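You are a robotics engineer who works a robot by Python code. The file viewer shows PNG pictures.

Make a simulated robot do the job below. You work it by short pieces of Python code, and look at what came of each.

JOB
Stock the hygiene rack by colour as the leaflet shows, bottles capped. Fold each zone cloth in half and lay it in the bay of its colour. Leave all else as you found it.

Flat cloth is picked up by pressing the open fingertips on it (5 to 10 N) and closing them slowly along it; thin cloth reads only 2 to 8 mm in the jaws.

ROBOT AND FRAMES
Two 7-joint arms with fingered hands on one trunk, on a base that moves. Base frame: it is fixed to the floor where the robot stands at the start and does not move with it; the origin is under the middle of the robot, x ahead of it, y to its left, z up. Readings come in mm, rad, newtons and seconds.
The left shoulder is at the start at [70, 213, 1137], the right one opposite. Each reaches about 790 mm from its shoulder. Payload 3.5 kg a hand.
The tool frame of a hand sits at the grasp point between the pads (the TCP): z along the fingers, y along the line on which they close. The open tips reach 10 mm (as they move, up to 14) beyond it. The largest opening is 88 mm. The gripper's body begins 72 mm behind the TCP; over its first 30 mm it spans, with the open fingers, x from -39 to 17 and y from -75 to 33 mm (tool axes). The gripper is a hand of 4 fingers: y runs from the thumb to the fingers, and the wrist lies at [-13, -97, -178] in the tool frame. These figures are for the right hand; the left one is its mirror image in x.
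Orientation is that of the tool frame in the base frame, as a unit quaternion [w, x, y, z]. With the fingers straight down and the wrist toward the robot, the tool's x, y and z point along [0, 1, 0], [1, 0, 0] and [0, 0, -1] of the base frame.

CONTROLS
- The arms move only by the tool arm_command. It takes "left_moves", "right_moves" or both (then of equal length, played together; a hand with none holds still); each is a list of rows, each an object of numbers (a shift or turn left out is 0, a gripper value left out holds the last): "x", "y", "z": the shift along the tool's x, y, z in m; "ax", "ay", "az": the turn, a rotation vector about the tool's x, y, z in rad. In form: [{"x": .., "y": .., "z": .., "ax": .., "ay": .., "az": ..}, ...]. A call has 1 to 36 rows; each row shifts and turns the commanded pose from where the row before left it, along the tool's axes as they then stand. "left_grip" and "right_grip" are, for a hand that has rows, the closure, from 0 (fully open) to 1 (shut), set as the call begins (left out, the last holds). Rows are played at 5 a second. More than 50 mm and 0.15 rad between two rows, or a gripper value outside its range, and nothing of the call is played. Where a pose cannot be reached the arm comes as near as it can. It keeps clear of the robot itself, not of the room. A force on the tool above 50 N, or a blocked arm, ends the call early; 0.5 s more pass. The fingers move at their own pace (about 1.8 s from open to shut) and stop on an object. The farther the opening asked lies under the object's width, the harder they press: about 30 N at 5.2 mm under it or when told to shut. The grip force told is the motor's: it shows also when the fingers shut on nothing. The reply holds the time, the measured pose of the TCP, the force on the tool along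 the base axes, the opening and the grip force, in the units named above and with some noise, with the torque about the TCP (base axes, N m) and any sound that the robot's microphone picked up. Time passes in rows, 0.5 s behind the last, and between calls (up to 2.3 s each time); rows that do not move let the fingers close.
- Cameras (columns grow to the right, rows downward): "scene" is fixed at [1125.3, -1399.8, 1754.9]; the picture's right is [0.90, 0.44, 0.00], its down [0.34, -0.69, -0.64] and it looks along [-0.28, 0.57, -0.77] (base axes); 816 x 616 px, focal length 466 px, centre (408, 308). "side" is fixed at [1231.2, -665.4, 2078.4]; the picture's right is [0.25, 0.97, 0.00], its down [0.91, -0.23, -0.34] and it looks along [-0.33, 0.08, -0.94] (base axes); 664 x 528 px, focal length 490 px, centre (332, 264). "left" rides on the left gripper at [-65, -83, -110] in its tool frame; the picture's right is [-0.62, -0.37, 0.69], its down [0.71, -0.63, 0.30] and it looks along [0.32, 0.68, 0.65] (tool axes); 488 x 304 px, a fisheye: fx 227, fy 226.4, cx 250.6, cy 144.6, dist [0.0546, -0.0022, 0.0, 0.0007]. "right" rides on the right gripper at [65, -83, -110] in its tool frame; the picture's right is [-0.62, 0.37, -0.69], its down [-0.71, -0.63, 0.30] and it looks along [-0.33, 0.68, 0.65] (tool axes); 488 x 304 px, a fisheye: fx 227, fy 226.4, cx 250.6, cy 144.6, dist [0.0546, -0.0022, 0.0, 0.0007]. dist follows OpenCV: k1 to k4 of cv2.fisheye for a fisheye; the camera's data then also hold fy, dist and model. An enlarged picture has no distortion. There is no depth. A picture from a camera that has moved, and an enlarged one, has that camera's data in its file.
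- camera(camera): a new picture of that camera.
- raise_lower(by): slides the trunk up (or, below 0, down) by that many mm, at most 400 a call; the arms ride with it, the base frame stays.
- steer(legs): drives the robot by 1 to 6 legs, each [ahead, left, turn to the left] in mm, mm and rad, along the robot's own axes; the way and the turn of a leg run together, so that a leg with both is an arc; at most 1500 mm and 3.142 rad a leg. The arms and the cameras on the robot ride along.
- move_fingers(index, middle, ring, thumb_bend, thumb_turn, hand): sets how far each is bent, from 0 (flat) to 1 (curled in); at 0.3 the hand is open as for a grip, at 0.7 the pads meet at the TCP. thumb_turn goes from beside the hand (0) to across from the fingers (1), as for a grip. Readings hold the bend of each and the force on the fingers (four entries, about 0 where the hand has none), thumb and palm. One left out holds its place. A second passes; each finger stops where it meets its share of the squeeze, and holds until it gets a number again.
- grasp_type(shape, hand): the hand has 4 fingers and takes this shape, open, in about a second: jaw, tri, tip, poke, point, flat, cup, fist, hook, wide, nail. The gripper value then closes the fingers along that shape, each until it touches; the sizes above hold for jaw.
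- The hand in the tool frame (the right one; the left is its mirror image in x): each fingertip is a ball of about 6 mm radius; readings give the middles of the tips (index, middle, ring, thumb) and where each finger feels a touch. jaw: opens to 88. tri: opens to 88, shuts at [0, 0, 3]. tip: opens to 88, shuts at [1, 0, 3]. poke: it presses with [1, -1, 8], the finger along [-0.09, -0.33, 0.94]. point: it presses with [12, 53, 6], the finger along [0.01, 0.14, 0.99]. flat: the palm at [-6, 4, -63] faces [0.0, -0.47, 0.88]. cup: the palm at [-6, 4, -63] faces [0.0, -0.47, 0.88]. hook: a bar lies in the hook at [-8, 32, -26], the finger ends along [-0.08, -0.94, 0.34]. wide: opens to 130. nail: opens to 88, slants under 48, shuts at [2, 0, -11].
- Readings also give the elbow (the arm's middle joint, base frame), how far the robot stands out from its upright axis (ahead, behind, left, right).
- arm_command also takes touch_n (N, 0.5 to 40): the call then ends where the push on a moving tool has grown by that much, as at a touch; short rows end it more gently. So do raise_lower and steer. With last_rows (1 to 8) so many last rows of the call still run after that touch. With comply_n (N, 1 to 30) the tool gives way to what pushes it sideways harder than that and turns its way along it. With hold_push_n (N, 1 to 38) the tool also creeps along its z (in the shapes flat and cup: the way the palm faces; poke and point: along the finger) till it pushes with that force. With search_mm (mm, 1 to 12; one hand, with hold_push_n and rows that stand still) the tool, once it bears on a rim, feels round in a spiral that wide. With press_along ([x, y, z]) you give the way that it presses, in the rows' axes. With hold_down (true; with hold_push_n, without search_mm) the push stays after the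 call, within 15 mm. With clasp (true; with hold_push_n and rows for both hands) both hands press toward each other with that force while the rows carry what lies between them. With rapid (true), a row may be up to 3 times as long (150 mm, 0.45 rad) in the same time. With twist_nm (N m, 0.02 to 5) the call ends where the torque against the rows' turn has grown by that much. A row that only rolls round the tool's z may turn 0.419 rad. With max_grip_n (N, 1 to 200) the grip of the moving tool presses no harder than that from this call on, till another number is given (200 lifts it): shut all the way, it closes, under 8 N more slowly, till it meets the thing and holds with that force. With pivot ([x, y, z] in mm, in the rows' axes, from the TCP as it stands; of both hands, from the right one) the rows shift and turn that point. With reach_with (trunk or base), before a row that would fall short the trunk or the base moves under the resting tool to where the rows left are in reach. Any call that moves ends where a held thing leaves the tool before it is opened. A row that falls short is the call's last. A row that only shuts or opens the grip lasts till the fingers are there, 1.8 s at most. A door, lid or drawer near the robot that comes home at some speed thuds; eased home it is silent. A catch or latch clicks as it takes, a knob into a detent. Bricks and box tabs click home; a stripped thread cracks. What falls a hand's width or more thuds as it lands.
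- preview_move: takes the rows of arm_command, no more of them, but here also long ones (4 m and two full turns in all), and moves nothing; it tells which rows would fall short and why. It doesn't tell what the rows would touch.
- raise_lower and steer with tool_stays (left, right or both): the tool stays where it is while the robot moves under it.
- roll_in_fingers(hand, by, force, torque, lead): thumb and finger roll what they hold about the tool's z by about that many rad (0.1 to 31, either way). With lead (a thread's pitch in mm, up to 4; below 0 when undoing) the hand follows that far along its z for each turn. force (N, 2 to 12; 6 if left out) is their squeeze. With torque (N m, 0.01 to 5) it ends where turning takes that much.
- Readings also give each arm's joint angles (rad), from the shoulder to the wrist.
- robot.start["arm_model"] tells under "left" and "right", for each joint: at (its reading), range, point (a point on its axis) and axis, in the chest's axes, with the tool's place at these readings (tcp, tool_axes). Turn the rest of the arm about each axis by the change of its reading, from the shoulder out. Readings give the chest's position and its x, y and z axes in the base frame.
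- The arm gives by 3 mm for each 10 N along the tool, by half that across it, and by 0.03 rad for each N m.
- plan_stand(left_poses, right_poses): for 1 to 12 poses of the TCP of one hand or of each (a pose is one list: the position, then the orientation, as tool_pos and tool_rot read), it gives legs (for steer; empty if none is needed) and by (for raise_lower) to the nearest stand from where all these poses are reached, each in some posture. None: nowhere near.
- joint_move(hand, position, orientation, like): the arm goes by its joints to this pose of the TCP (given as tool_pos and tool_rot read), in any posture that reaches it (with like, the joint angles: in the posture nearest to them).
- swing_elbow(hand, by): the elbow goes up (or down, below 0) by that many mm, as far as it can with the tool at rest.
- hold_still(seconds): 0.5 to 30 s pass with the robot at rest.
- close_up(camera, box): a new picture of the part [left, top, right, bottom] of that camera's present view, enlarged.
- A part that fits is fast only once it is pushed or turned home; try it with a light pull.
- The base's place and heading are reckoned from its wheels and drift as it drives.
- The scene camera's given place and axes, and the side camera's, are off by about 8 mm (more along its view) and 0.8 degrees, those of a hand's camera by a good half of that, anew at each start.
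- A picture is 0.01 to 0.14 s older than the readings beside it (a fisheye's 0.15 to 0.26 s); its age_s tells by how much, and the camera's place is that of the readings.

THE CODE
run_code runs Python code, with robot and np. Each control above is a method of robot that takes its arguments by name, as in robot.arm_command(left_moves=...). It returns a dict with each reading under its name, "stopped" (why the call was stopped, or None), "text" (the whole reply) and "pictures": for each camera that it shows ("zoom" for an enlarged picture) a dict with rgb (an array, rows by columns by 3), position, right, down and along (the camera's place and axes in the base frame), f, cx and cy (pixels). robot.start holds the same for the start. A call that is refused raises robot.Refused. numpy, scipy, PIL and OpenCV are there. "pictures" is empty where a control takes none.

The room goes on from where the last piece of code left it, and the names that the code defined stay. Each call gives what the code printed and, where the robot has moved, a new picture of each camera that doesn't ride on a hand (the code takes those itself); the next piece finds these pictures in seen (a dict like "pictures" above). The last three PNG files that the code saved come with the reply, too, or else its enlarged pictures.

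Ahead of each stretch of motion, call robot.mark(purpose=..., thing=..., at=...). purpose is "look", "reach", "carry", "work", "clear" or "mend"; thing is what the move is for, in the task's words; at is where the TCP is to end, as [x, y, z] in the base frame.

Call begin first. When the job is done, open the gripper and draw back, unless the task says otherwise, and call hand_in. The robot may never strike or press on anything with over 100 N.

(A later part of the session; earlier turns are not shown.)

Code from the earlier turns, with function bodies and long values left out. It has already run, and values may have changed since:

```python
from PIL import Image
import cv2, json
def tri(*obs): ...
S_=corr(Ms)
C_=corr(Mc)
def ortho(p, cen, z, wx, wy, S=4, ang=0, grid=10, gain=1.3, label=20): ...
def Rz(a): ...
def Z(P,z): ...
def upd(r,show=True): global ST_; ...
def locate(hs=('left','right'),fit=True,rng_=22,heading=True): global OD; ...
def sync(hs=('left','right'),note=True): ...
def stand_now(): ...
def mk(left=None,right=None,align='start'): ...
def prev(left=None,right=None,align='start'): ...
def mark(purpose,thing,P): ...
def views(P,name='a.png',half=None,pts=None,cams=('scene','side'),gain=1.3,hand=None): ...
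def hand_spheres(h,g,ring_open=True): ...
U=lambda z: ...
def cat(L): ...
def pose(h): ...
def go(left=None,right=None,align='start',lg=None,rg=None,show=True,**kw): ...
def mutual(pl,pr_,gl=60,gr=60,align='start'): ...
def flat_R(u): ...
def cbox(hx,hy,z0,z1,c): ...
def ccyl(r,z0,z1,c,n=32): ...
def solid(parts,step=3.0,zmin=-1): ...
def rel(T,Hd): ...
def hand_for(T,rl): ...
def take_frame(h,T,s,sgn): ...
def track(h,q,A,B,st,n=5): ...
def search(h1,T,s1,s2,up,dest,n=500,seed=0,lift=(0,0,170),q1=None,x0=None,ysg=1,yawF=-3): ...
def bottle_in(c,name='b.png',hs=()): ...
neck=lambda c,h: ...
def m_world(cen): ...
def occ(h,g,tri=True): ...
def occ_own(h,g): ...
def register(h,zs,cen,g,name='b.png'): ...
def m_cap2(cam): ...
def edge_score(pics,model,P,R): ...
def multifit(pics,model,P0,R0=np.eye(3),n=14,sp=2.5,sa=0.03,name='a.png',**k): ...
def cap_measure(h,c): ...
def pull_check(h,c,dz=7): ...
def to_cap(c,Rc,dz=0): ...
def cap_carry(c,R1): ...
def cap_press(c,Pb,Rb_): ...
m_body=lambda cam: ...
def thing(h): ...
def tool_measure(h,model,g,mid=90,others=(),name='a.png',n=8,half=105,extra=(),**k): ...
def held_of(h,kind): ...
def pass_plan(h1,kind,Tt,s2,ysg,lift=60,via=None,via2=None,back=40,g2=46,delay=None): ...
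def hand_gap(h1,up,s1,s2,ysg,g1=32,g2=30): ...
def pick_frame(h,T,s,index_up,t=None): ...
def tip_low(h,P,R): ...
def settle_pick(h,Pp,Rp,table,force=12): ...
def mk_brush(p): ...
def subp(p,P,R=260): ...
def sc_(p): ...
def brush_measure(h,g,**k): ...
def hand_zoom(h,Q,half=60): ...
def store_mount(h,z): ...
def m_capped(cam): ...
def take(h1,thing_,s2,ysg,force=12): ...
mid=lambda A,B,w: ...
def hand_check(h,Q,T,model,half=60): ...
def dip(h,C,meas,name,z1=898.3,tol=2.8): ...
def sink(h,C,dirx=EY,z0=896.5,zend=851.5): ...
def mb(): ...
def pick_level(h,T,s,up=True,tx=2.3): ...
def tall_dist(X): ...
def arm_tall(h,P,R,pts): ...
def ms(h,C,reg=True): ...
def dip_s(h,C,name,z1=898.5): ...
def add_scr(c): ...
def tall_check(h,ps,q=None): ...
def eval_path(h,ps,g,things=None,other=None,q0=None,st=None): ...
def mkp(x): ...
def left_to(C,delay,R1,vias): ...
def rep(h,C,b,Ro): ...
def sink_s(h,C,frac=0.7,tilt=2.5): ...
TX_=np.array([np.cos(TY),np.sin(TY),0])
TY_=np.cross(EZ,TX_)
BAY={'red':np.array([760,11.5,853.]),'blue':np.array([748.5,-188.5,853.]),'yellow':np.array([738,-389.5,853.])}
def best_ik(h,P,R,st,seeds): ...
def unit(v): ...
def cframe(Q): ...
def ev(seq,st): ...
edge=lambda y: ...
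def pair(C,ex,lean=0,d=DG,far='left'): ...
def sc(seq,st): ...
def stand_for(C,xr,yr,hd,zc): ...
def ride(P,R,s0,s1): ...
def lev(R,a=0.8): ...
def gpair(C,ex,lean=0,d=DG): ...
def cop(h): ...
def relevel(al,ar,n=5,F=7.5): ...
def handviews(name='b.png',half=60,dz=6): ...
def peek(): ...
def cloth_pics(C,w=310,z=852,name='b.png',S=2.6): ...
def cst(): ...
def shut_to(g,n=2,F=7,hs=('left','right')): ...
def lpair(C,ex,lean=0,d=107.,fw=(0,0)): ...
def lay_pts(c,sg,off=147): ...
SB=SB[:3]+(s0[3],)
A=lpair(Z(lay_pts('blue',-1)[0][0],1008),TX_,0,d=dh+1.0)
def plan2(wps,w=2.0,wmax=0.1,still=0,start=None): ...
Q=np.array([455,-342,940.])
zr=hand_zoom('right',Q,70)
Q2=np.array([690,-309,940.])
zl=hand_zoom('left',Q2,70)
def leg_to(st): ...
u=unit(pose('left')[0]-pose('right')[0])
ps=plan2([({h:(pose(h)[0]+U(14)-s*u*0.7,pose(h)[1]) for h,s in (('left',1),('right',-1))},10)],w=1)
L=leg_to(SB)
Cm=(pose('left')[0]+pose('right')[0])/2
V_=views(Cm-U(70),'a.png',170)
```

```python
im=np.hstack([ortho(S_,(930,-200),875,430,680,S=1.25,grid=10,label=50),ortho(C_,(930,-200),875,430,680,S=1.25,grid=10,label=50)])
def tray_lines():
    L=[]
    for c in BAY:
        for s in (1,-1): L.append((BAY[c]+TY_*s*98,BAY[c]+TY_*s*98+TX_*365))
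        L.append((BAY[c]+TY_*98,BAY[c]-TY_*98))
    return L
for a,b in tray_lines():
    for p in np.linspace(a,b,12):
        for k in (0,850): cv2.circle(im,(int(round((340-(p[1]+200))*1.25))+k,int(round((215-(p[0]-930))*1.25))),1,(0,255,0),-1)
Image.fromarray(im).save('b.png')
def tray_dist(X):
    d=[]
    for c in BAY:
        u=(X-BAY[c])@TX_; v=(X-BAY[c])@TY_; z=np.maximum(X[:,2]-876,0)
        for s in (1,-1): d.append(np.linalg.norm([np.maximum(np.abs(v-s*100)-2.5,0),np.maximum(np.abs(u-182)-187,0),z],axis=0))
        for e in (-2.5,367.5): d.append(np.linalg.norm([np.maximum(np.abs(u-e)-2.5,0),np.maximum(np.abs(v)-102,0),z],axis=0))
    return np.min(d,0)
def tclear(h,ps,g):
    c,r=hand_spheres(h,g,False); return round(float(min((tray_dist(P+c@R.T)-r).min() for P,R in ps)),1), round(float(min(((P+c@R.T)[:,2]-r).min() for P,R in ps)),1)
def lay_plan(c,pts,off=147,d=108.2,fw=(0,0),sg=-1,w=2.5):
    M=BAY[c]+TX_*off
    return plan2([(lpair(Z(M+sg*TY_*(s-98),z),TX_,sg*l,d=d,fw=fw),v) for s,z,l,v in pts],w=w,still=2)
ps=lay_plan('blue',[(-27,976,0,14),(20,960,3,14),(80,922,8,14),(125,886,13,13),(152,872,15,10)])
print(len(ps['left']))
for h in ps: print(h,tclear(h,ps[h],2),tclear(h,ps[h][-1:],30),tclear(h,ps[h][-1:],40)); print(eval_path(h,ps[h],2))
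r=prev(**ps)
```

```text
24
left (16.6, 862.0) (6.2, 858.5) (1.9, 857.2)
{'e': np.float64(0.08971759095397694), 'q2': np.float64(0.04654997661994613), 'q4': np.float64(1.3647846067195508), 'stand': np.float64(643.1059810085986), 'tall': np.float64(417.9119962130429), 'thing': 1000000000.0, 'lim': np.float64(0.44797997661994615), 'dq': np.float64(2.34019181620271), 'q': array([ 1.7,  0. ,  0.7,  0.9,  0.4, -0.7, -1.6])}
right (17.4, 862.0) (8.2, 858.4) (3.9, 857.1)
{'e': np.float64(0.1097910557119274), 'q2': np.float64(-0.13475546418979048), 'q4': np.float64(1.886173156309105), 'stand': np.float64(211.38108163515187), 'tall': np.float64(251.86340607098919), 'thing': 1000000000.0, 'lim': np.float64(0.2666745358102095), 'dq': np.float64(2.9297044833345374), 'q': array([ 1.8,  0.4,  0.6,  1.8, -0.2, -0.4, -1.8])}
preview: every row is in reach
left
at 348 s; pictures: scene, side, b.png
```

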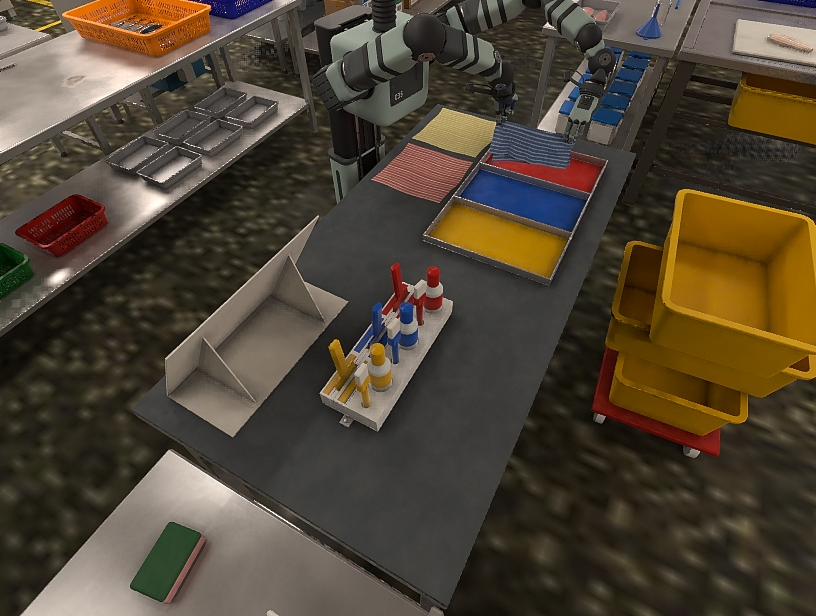

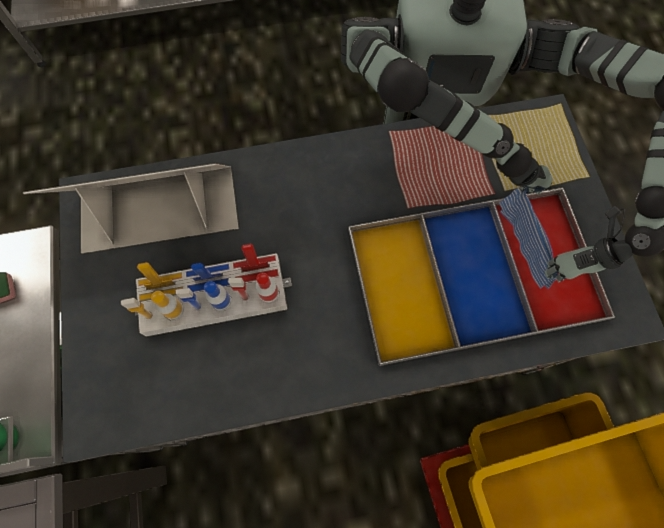

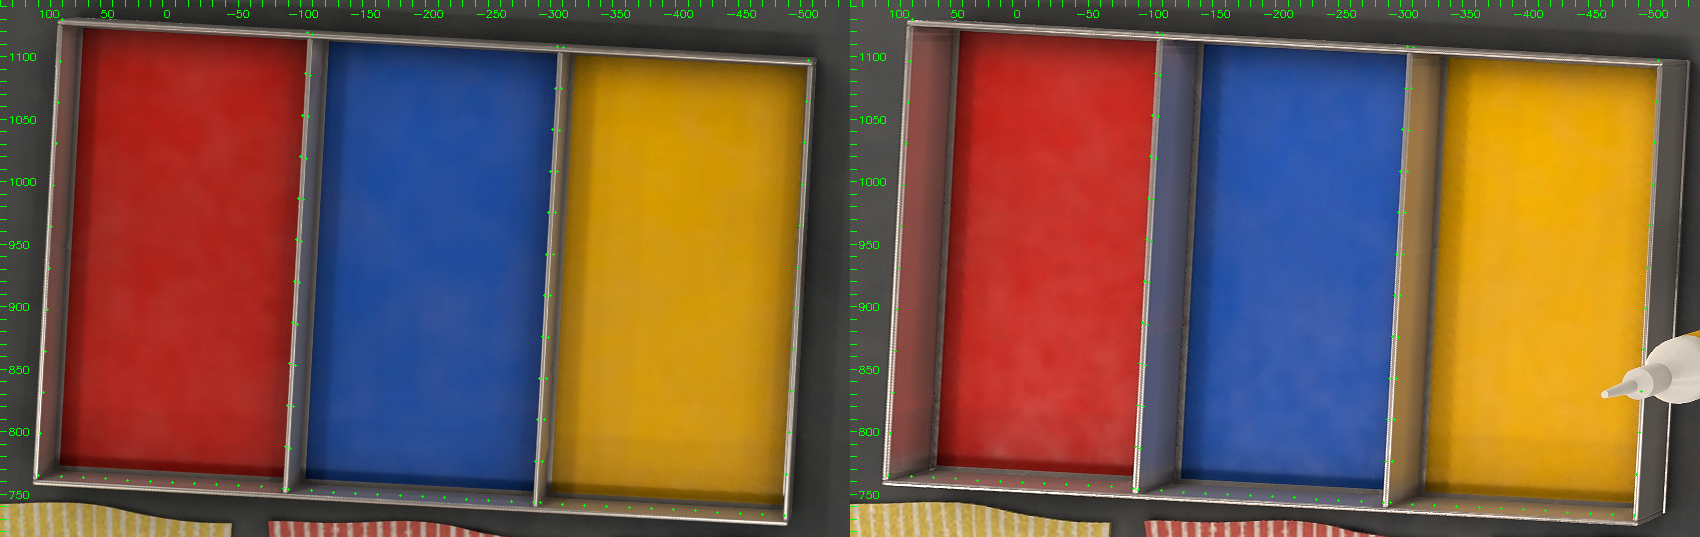

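```python
ps=lay_plan('blue',[(-27,976,0,14),(20,960,3,14),(80,922,8,14),(125,886,13,13),(151,873,14,10)])
mark('carry','blue cloth',ps['left'][-1][0]); r=go(**ps); cst()
MB=BAY['blue']+TX_*147
cloth_pics(MB,w=320,z=856,S=2.5); views(Z(MB,870),'a.png',140); handviews('v.png',half=130,dz=15)
```

```text
t 352.5 stopped: None {}
   left at [1000.6 -255.3  873.2] off [ 0.  -1.5  0.7] 0.28 deg F [-1.5, -0.8, 0.1] gap 1.9 ff [0.1, 0.0, 0.0, 0.1, 0.0, 0.0] elbow [ 822.7  -43.5 1223.9] q [1.754, 0.08, 0.681, 0.976, 0.372, -0.672, -1.58]
   right at [ 784.8 -243.5  872.6] off [ 1.1 -0.1 -1.1] 0.35 deg F [0.7, 0.5, 0.2] gap 0.0 ff [0.1, 0.1, 0.0, 0.1, 0.0, 0.0] elbow [ 669.  -540.2 1240.3] q [1.831, 0.358, 0.621, 1.847, -0.164, -0.333, -1.812]
left meanF [-1.81, 0.29, 0.11] T [-0.02, 0.0, 0.0] cop 20.0 tips [[-7.6, 7.2, 4.5], [8.2, 7.4, 3.4], [-1.5, -3.4, 0.5]] grip 30.2
right meanF [1.54, 0.03, 0.44] T [-0.02, -0.04, 0.04] cop -20.0 tips [[8.1, 3.9, 4.1], [-7.3, 5.9, 3.0], [1.8, -3.3, 1.2]] grip 30.0
at 353 s; pictures: scene, side, b.png, a.png, v.png
```

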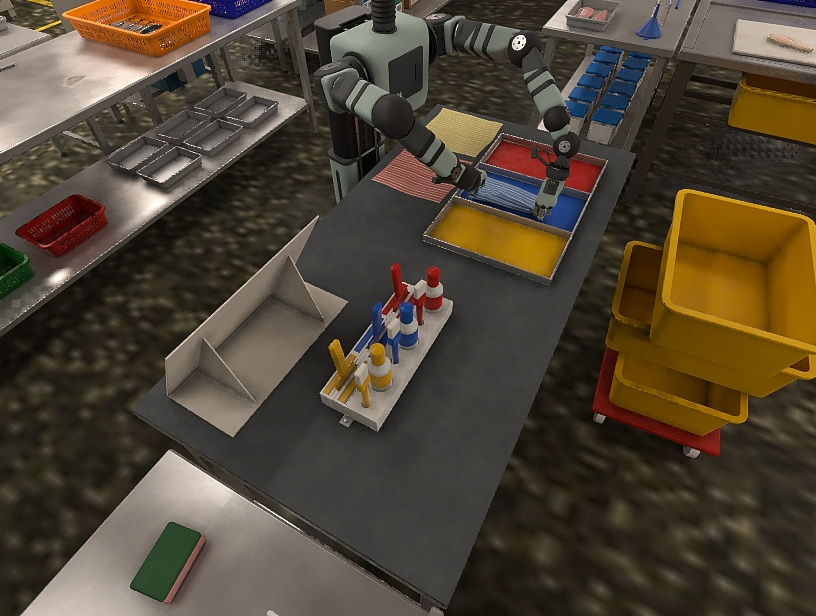

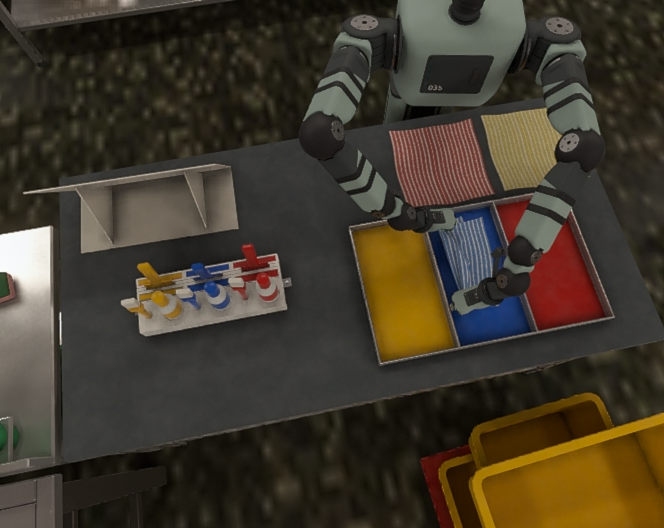

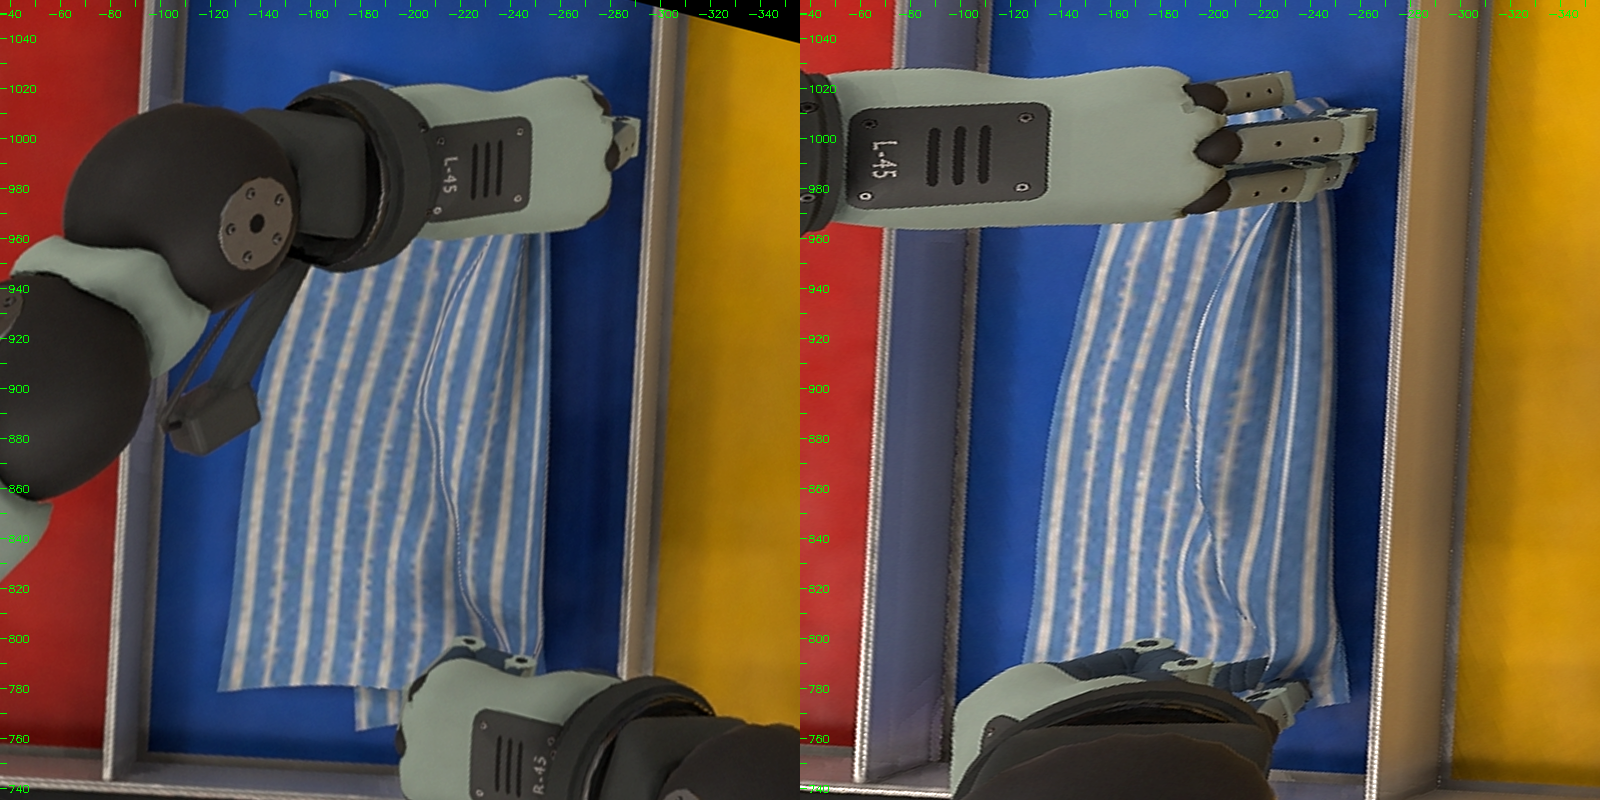

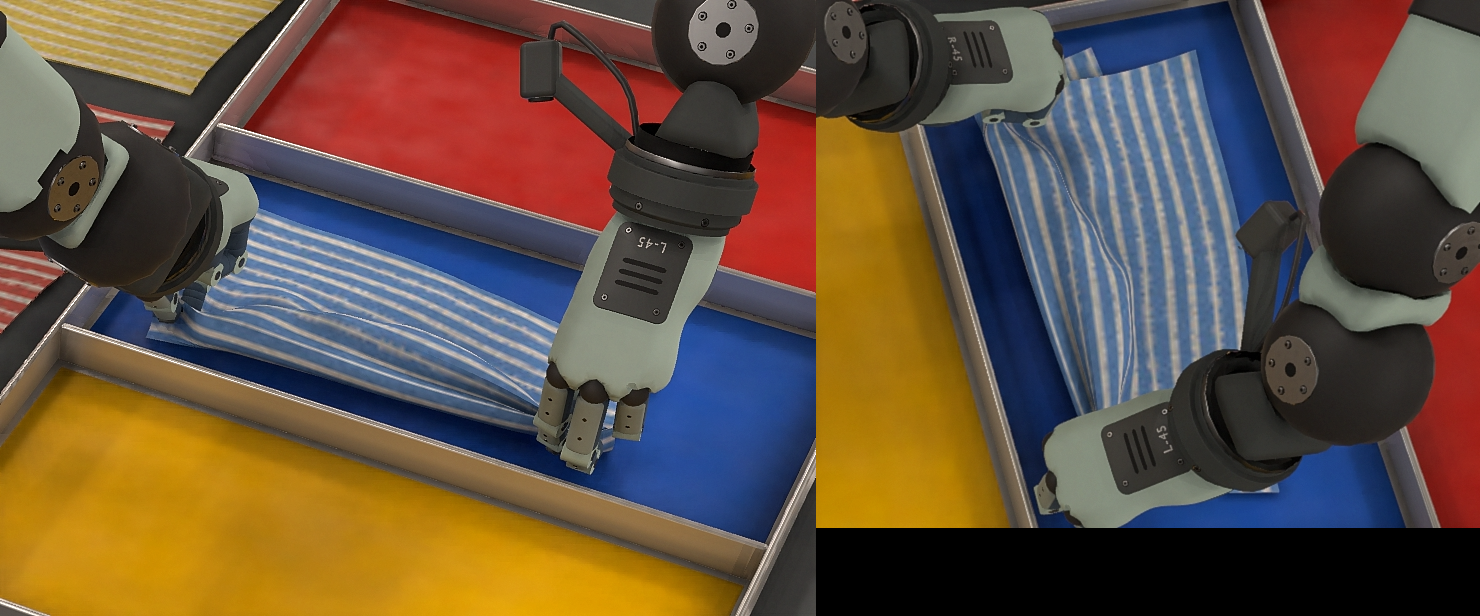

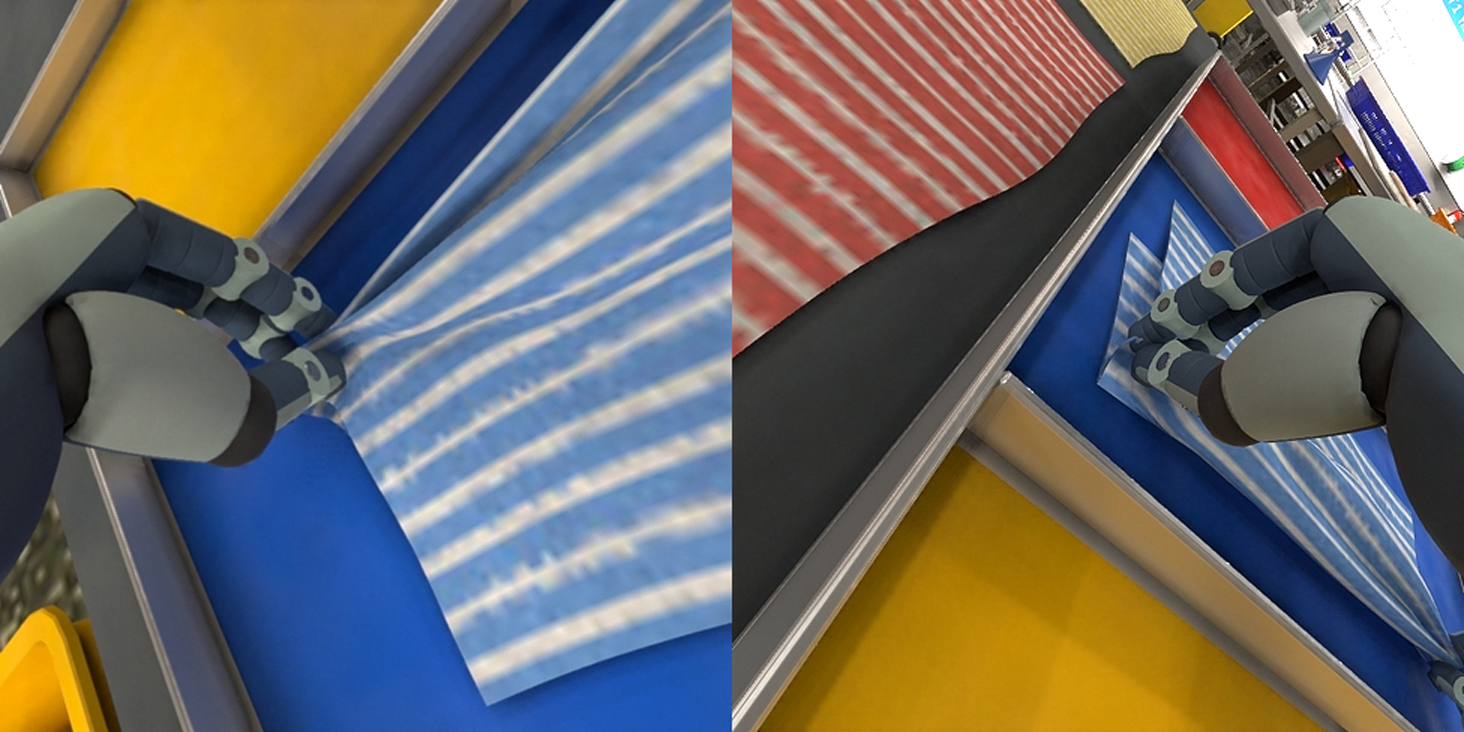

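```python
def bay_pose(c,s,z,lean=(0,0),ds=0,off=147,d=108.0,fw=(0,0),sg=-1):
    # s from the entry wall for travel sg*y; ds: near hand ahead of far hand; lean forward (left,right)
    M=BAY[c]+TX_*off; e=unit(TX_*np.sqrt(4*d*d-ds*ds)-sg*TY_*ds); C_=Z(M+sg*TY_*(s+ds/2-98),z)
    return {h:lpair(C_,e,sg*l,d=d,fw=fw)[h] for h,l in zip(('left','right'),lean)}
bp=lambda *a,**k: bay_pose('blue',*a,sg=1,off=149,**k)
up=[(bp(35,905,(-8,-8)),14),(bp(8,975,(0,0)),18),(bp(-8,1018,(4,2)),18),(bp(-27,1018,(6,3)),14)]
dn=[(bp(-30,974,(8,4)),14),(bp(20,958,(14,7),ds=3),14),(bp(78,920,(22,11),ds=9),14),(bp(116,888,(25,13),ds=14),12),(bp(136,875,(24,13),ds=16),9)]
p1=plan2(up,w=2.5,still=1); st1={h:p1[h][-1] for h in p1}; p2=plan2(dn,w=2.5,still=2,start=st1)
print(len(p1['left']),len(p2['left']))
for h in p1:
    print(h,tclear(h,p1[h]+p2[h],2),tclear(h,p2[h][-1:],30)); e=eval_path(h,p1[h]+p2[h],2); print({k:np.round(v,2) for k,v in e.items()})
print(mutual(p1['left']+p2['left'],p1['right']+p2['right'],2,2))
al={h:(p1[h]+p2[h])[1::2] for h in p1}; r=robot.preview_move(**mk(**al)); print(r['text'][:600])
```

```text
14 25
left (19.5, 864.2) (16.3, 858.4)
{'e': np.float64(0.1), 'q2': np.float64(0.08), 'q4': np.float64(1.19), 'stand': np.float64(622.45), 'tall': np.float64(367.06), 'thing': np.float64(1000000000.0), 'lim': np.float64(0.48), 'dq': np.float64(3.36), 'q': array([ 1.5,  0.6,  0.9,  1. , -0.1, -0.9, -1.8])}
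right (19.2, 865.2) (7.4, 862.1)
{'e': np.float64(0.1), 'q2': np.float64(-0.23), 'q4': np.float64(2.0), 'stand': np.float64(218.44), 'tall': np.float64(257.43), 'thing': np.float64(1000000000.0), 'lim': np.float64(0.17), 'dq': np.float64(4.22), 'q': array([ 2. , -0.2,  0.8,  1.7,  0.2, -0.2, -1.3])}
hand to hand (110, 7)
110
every row is in reach
left fingertips at the last pose, as now bent (base frame): [[993.0, -175.0, 873.0], [1009.0, -176.0, 874.0], [1026.0, -145.0, 922.0], [1001.0, -164.0, 871.0]]
right fingertips at the last pose, as now bent (base frame): [[779.0, -135.0, 869.0], [794.0, -136.0, 870.0], [809.0, -133.0, 929.0], [785.0, -142.0, 874.0]]
at 353 s; pictures: scene, side
```

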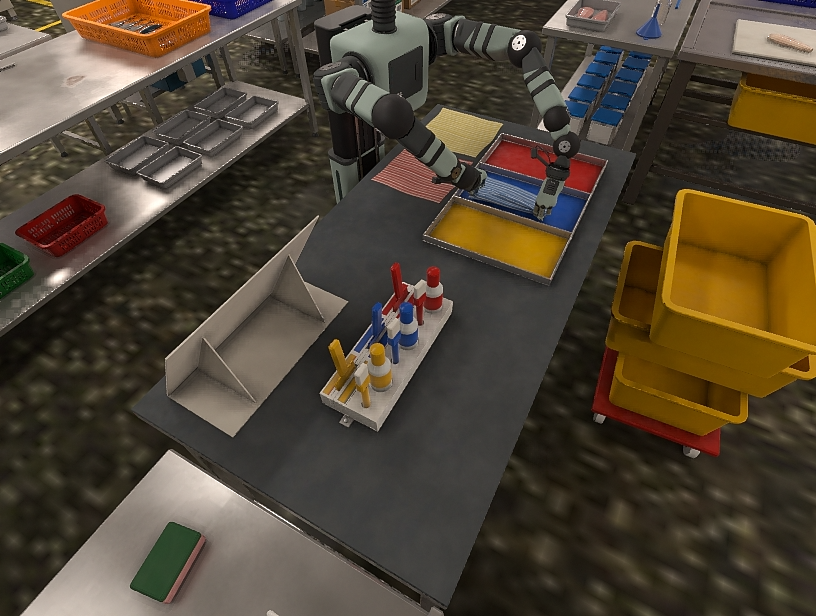

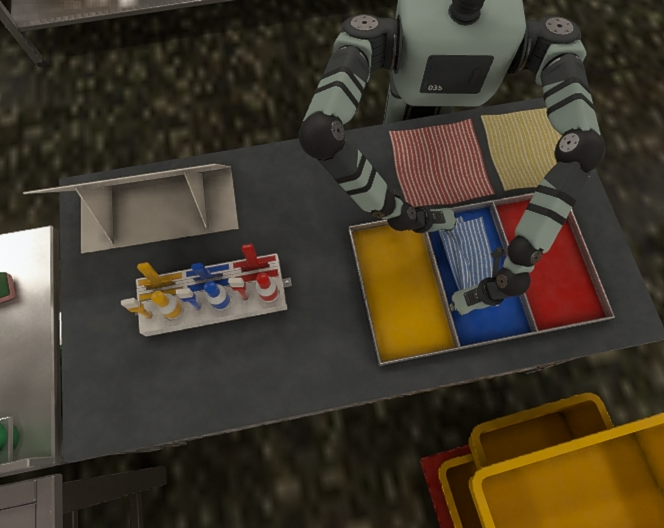

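```python
mark('mend','blue cloth',p2['left'][-1][0]); r=go(**p1); cst()
Cm=(pose('left')[0]+pose('right')[0])/2; V_=views(Cm-U(70),'a.png',150); handviews('v.png',half=130,dz=45)
```

```text
t 355.7 stopped: None {}
   left at [ 998.9 -327.1 1017.8] off [ 0.7 -0.9 -0.6] 0.31 deg F [-1.8, 1.0, -0.2] gap 1.8 ff [0.1, 0.0, 0.1, 0.0, 0.1, 0.0] elbow [ 817.8   -9.3 1272.9] q [1.899, 0.204, 0.958, 1.056, 0.326, -0.721, -1.515]
   right at [ 782.8 -315.7 1017.9] off [-0.2 -0.5 -0.3] 0.45 deg F [2.6, -0.1, 0.6] gap 0.0 ff [0.0, 0.0, 0.0, 0.0, 0.0, 0.1] elbow [ 591.5 -538.2 1377.1] q [2.395, 0.428, 0.618, 2.007, 0.115, -0.592, -1.607]
left meanF [-1.81, 0.29, 0.11] T [0.02, 0.01, 0.01] cop -20.0 tips [[-8.0, 8.2, 3.2], [8.2, 7.4, 3.4], [-1.5, -3.4, 0.5]] grip 30.6
right meanF [1.54, 0.03, 0.44] T [0.01, 0.0, 0.04] cop 10.0 tips [[8.1, 3.9, 4.1], [-7.3, 5.9, 3.0], [2.0, -2.2, 1.6]] grip 30.4
at 356 s; pictures: scene, side, a.png, v.png
```

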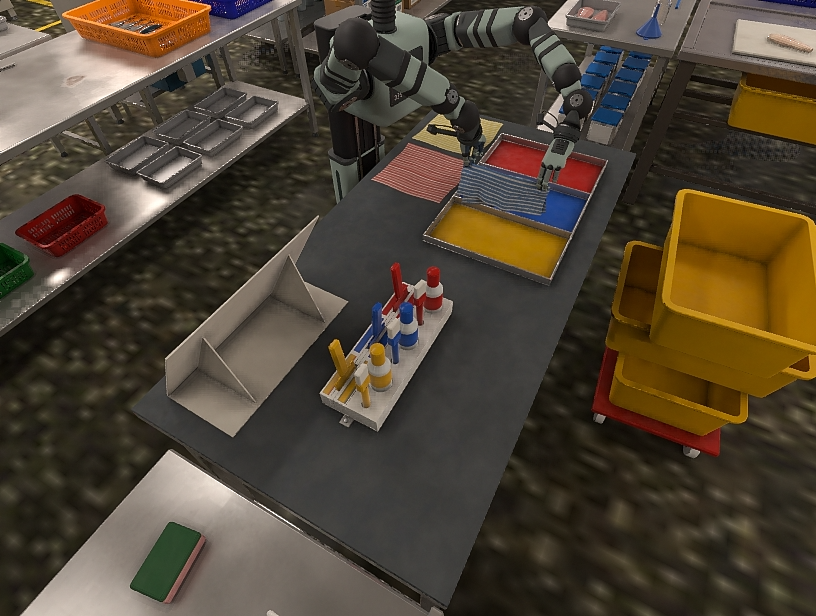

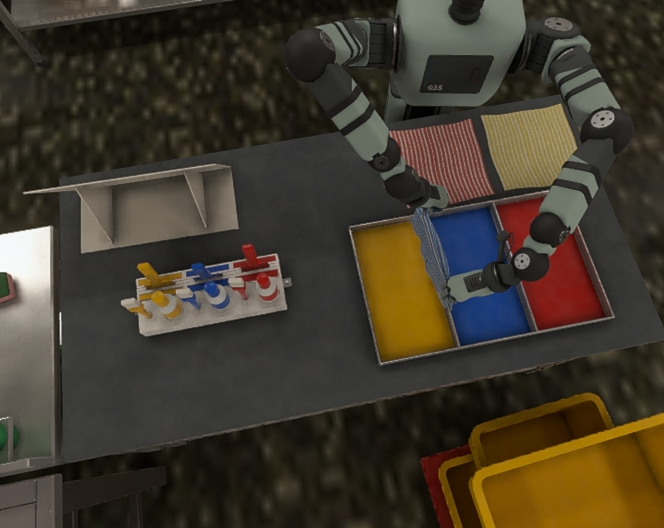

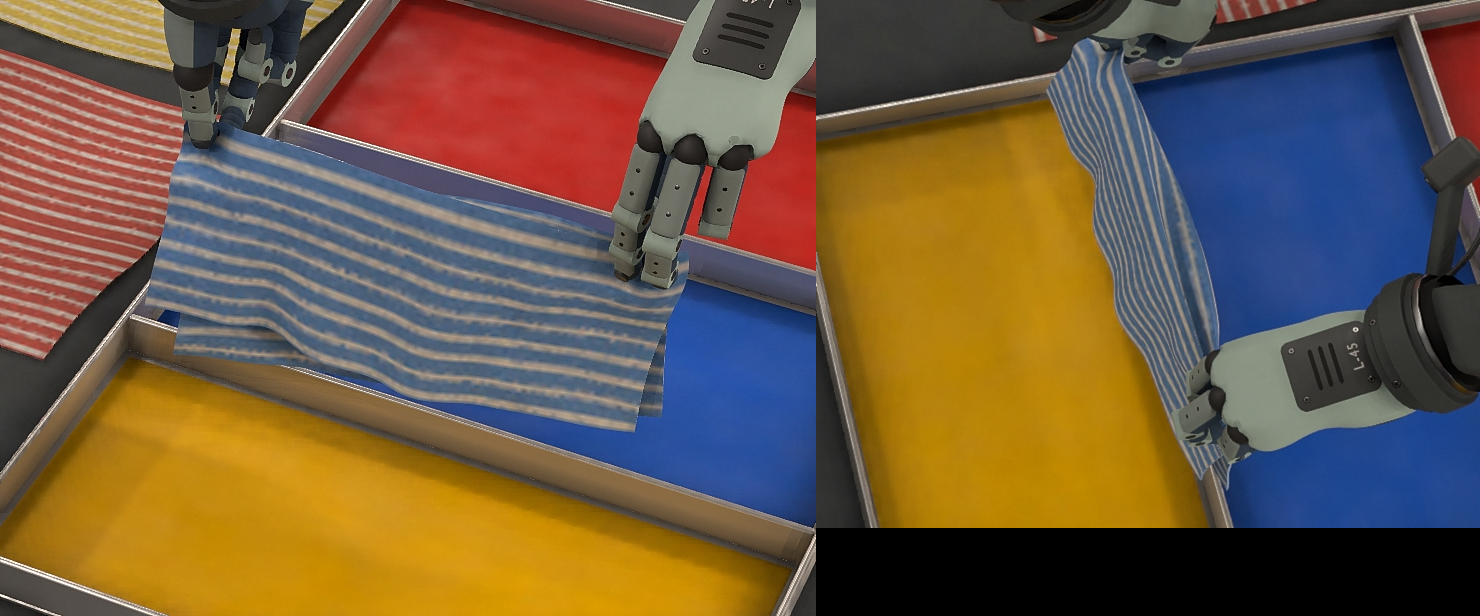

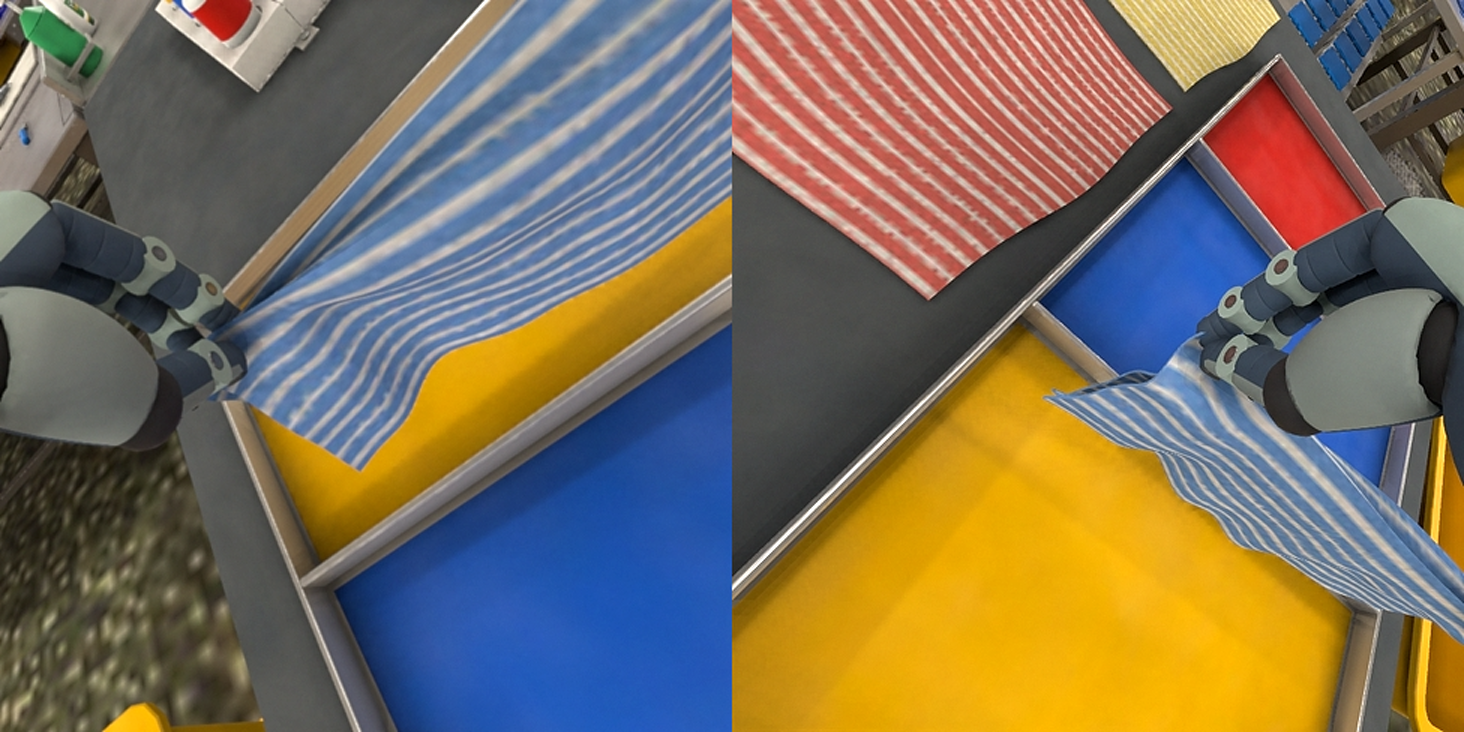

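```python
dn=[(bp(-28,968,(8,4)),14),(bp(20,955,(15,8),ds=3),14),(bp(78,920,(23,12),ds=9),14),(bp(118,890,(26,14),ds=14),11)]
p2=plan2(dn,w=2.5,still=2); r=go(**p2); cst()
cloth_pics(MB,w=320,z=856,S=2.5); views(Z(MB,870),'a.png',140); handviews('v.png',half=130,dz=25)
```

```text
t 360.8 stopped: None {}
   left at [1005.9 -182.1  889.8] off [-0.1 -0.4 -0.5] 0.30 deg F [-1.5, 0.3, 0.0] gap 0.9 ff [0.0, 0.1, 0.0, 0.0, 0.0, 0.0] elbow [ 819.9  113.2 1155.6] q [1.504, 0.641, 0.963, 1.098, -0.155, -0.871, -1.782]
   right at [ 791.2 -156.5  890.2] off [-0.7  0.6  0.5] 0.05 deg F [1.5, -0.8, -0.2] gap 0.0 ff [0.0, 0.0, 0.0, 0.0, 0.1, 0.1] elbow [ 699.  -379.1 1303.6] q [2.056, -0.185, 0.798, 1.747, 0.244, -0.239, -1.276]
left meanF [-2.02, 0.06, -0.04] T [-0.03, 0.02, 0.01] cop 30.0 tips [[-8.0, 8.2, 3.2], [8.2, 7.4, 3.4], [-2.5, -3.3, 1.1]] grip 29.7
right meanF [1.86, -0.08, 0.09] T [0.01, 0.0, 0.07] cop 10.0 tips [[8.1, 3.9, 4.1], [-7.3, 5.9, 3.0], [2.0, -2.2, 1.6]] grip 30.1
at 361 s; pictures: scene, side, b.png, a.png, v.png
```

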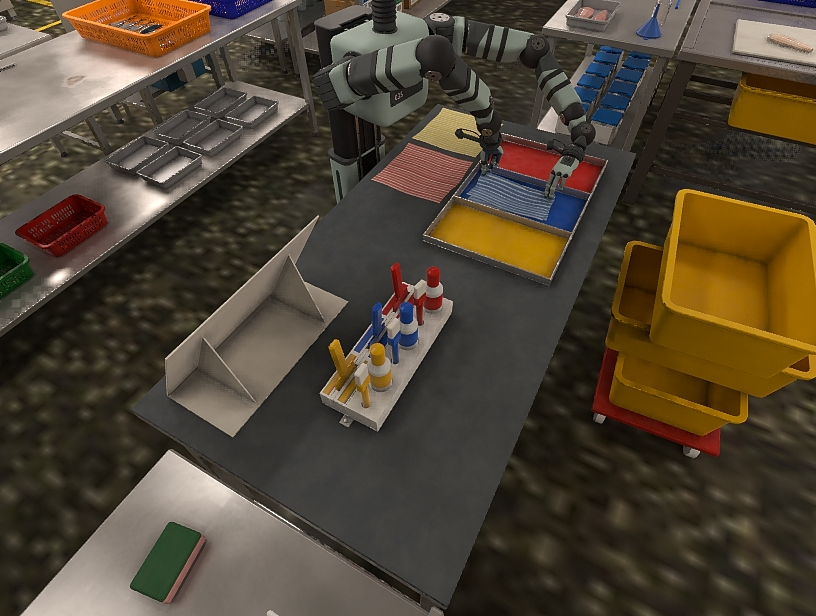

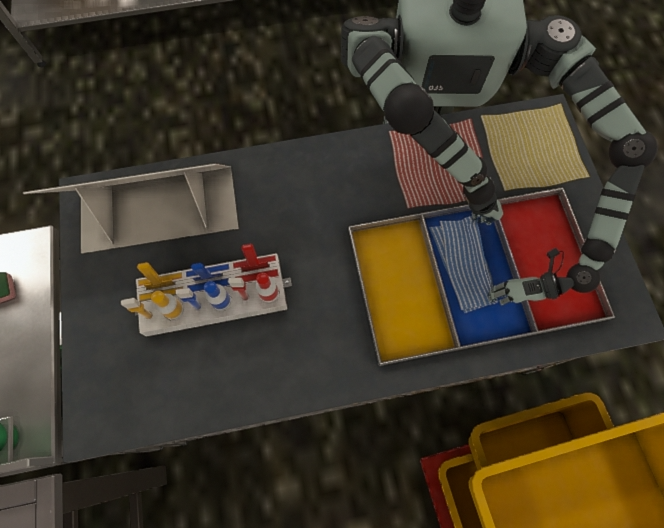

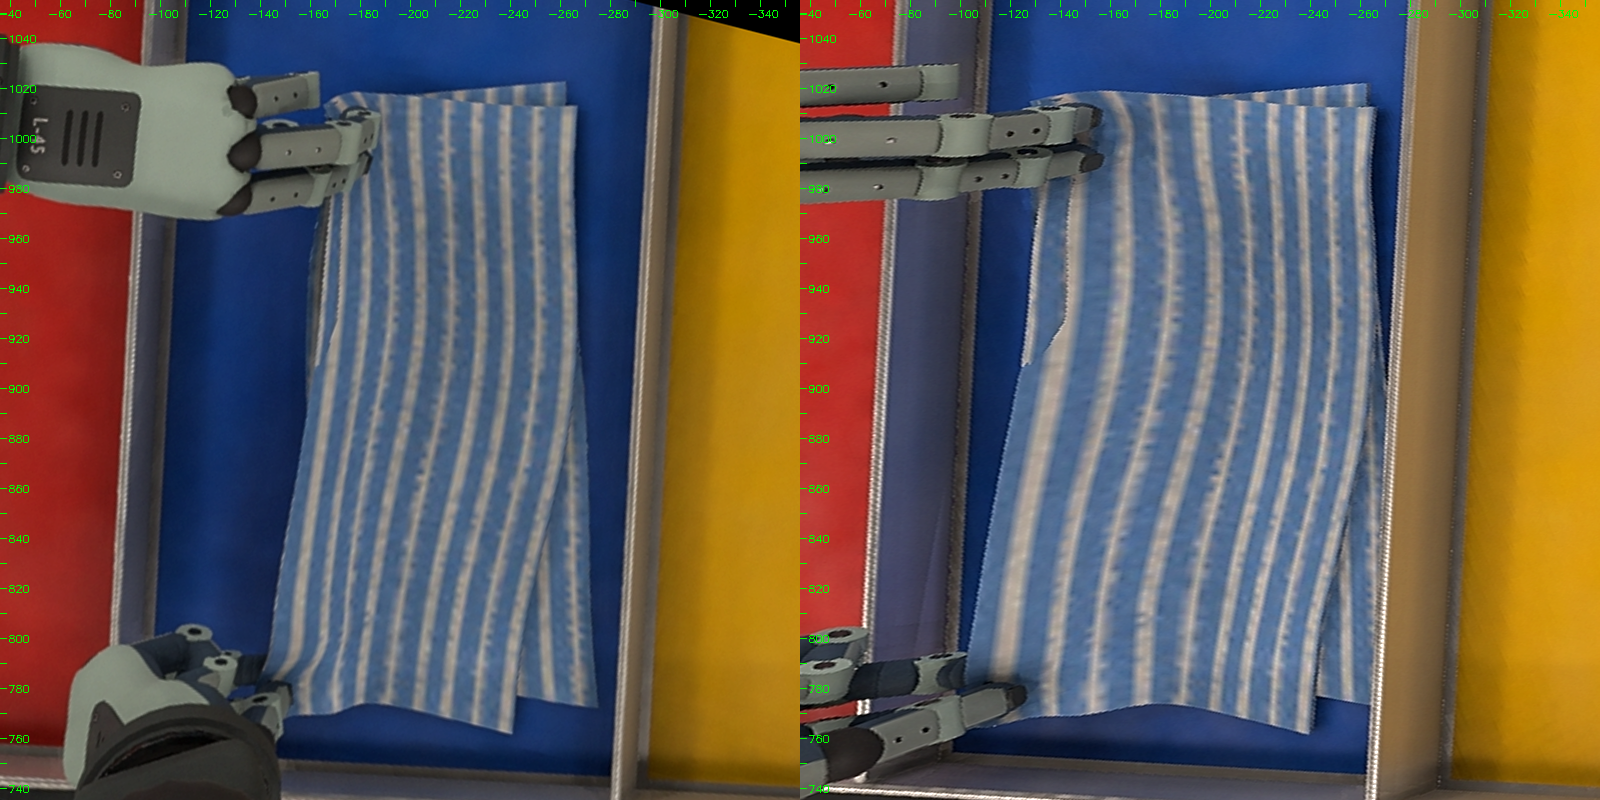

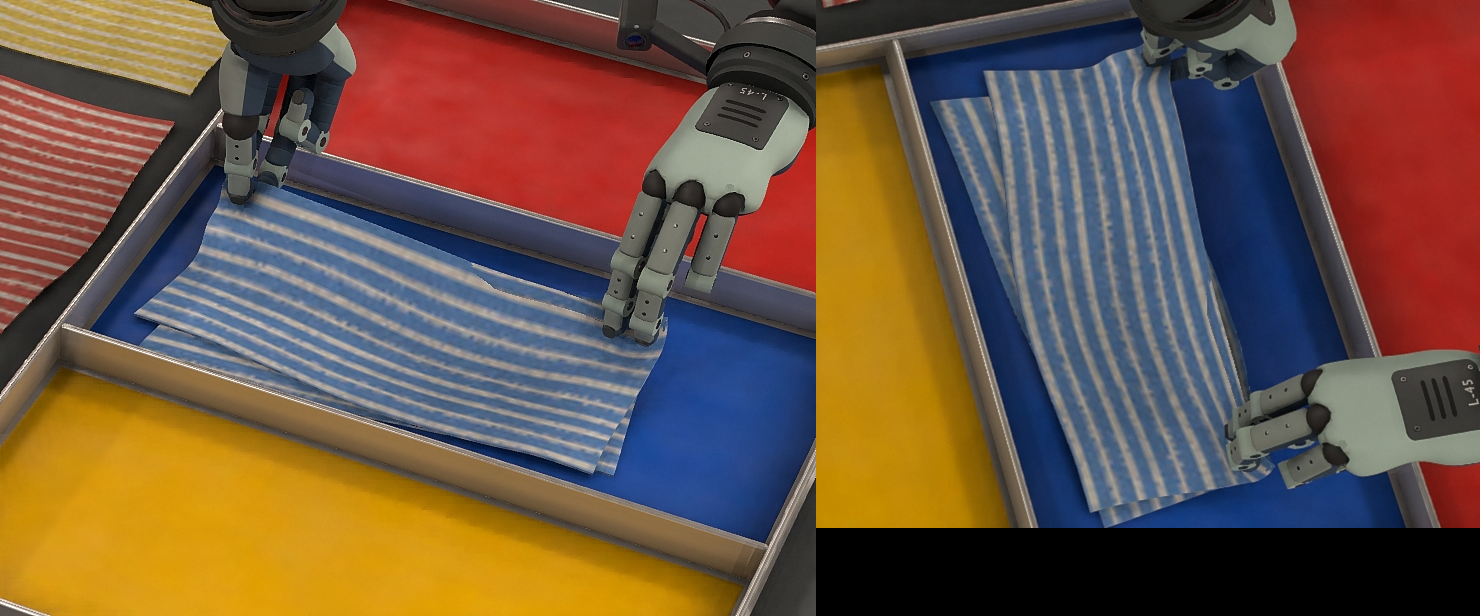

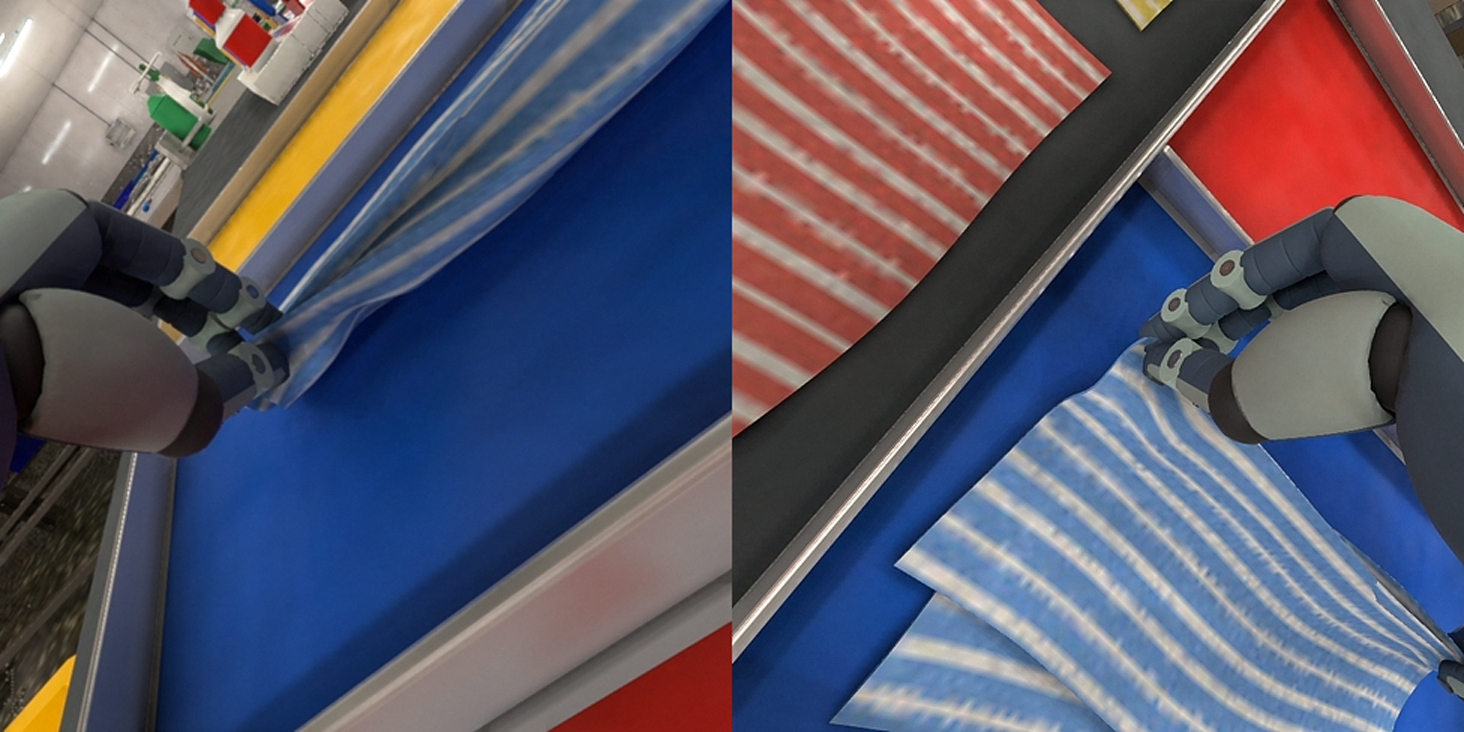

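```python
def sv(P,c='blue'): return round(float((P-BAY[c])@TY_+98),1), round(float((P-BAY[c])@TX_),1)
print([sv(pose(h)[0]) for h in ('left','right')])
e1=bp(122,874,(26,14),ds=0,d=107.3); e1['right']=(e1['right'][0]-U(4),e1['right'][1])
p3=plan2([(e1,5)],w=1.5,still=2)
for h in p3: print(h,tclear(h,p3[h],2),p3[h][-1][0])
mark('carry','blue cloth',p3['left'][-1][0]); r=go(**p3); cst()
cloth_pics(MB,w=320,z=856,S=2.5); views(Z(MB,870),'a.png',140); handviews('v.png',half=130,dz=15)
```

```text
[(117.9, 256.7), (132.2, 41.0)]
left (21.6, 863.0) [1005.7 -177.9  874. ]
right (28.9, 860.1) [ 791.4 -166.7  870. ]
t 362.7 stopped: None {}
   left at [1005.9 -178.   874.6] off [ 0.5 -0.1  1.7] 0.32 deg F [-1.4, 0.7, 2.8] gap 0.9 ff [0.0, 0.1, 0.0, 0.0, 0.0, 0.0] elbow [ 811.8  121.5 1146.6] q [1.471, 0.661, 0.969, 1.117, -0.175, -0.81, -1.777]
   right at [ 791.5 -166.6  869.7] off [ 0.4  0.3 -1. ] 0.25 deg F [1.0, -0.8, 0.2] gap 0.0 ff [0.1, 0.0, 0.0, 0.0, 0.0, 0.0] elbow [ 702.8 -382.3 1293.2] q [2.011, -0.187, 0.744, 1.726, 0.206, -0.241, -1.365]
left meanF [-1.62, 0.63, 3.25] T [-0.01, -0.01, 0.02] cop 3.1 tips [[-8.0, 8.2, 3.2], [8.2, 7.4, 3.4], [-2.1, -2.6, 0.0]] grip 29.5
right meanF [1.78, 0.32, -0.08] T [-0.02, -0.03, 0.02] cop -20.0 tips [[7.2, 3.9, 3.5], [-7.3, 5.9, 3.0], [2.0, -2.2, 1.6]] grip 30.3
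at 363 s; pictures: scene, side, b.png, a.png, v.png
```

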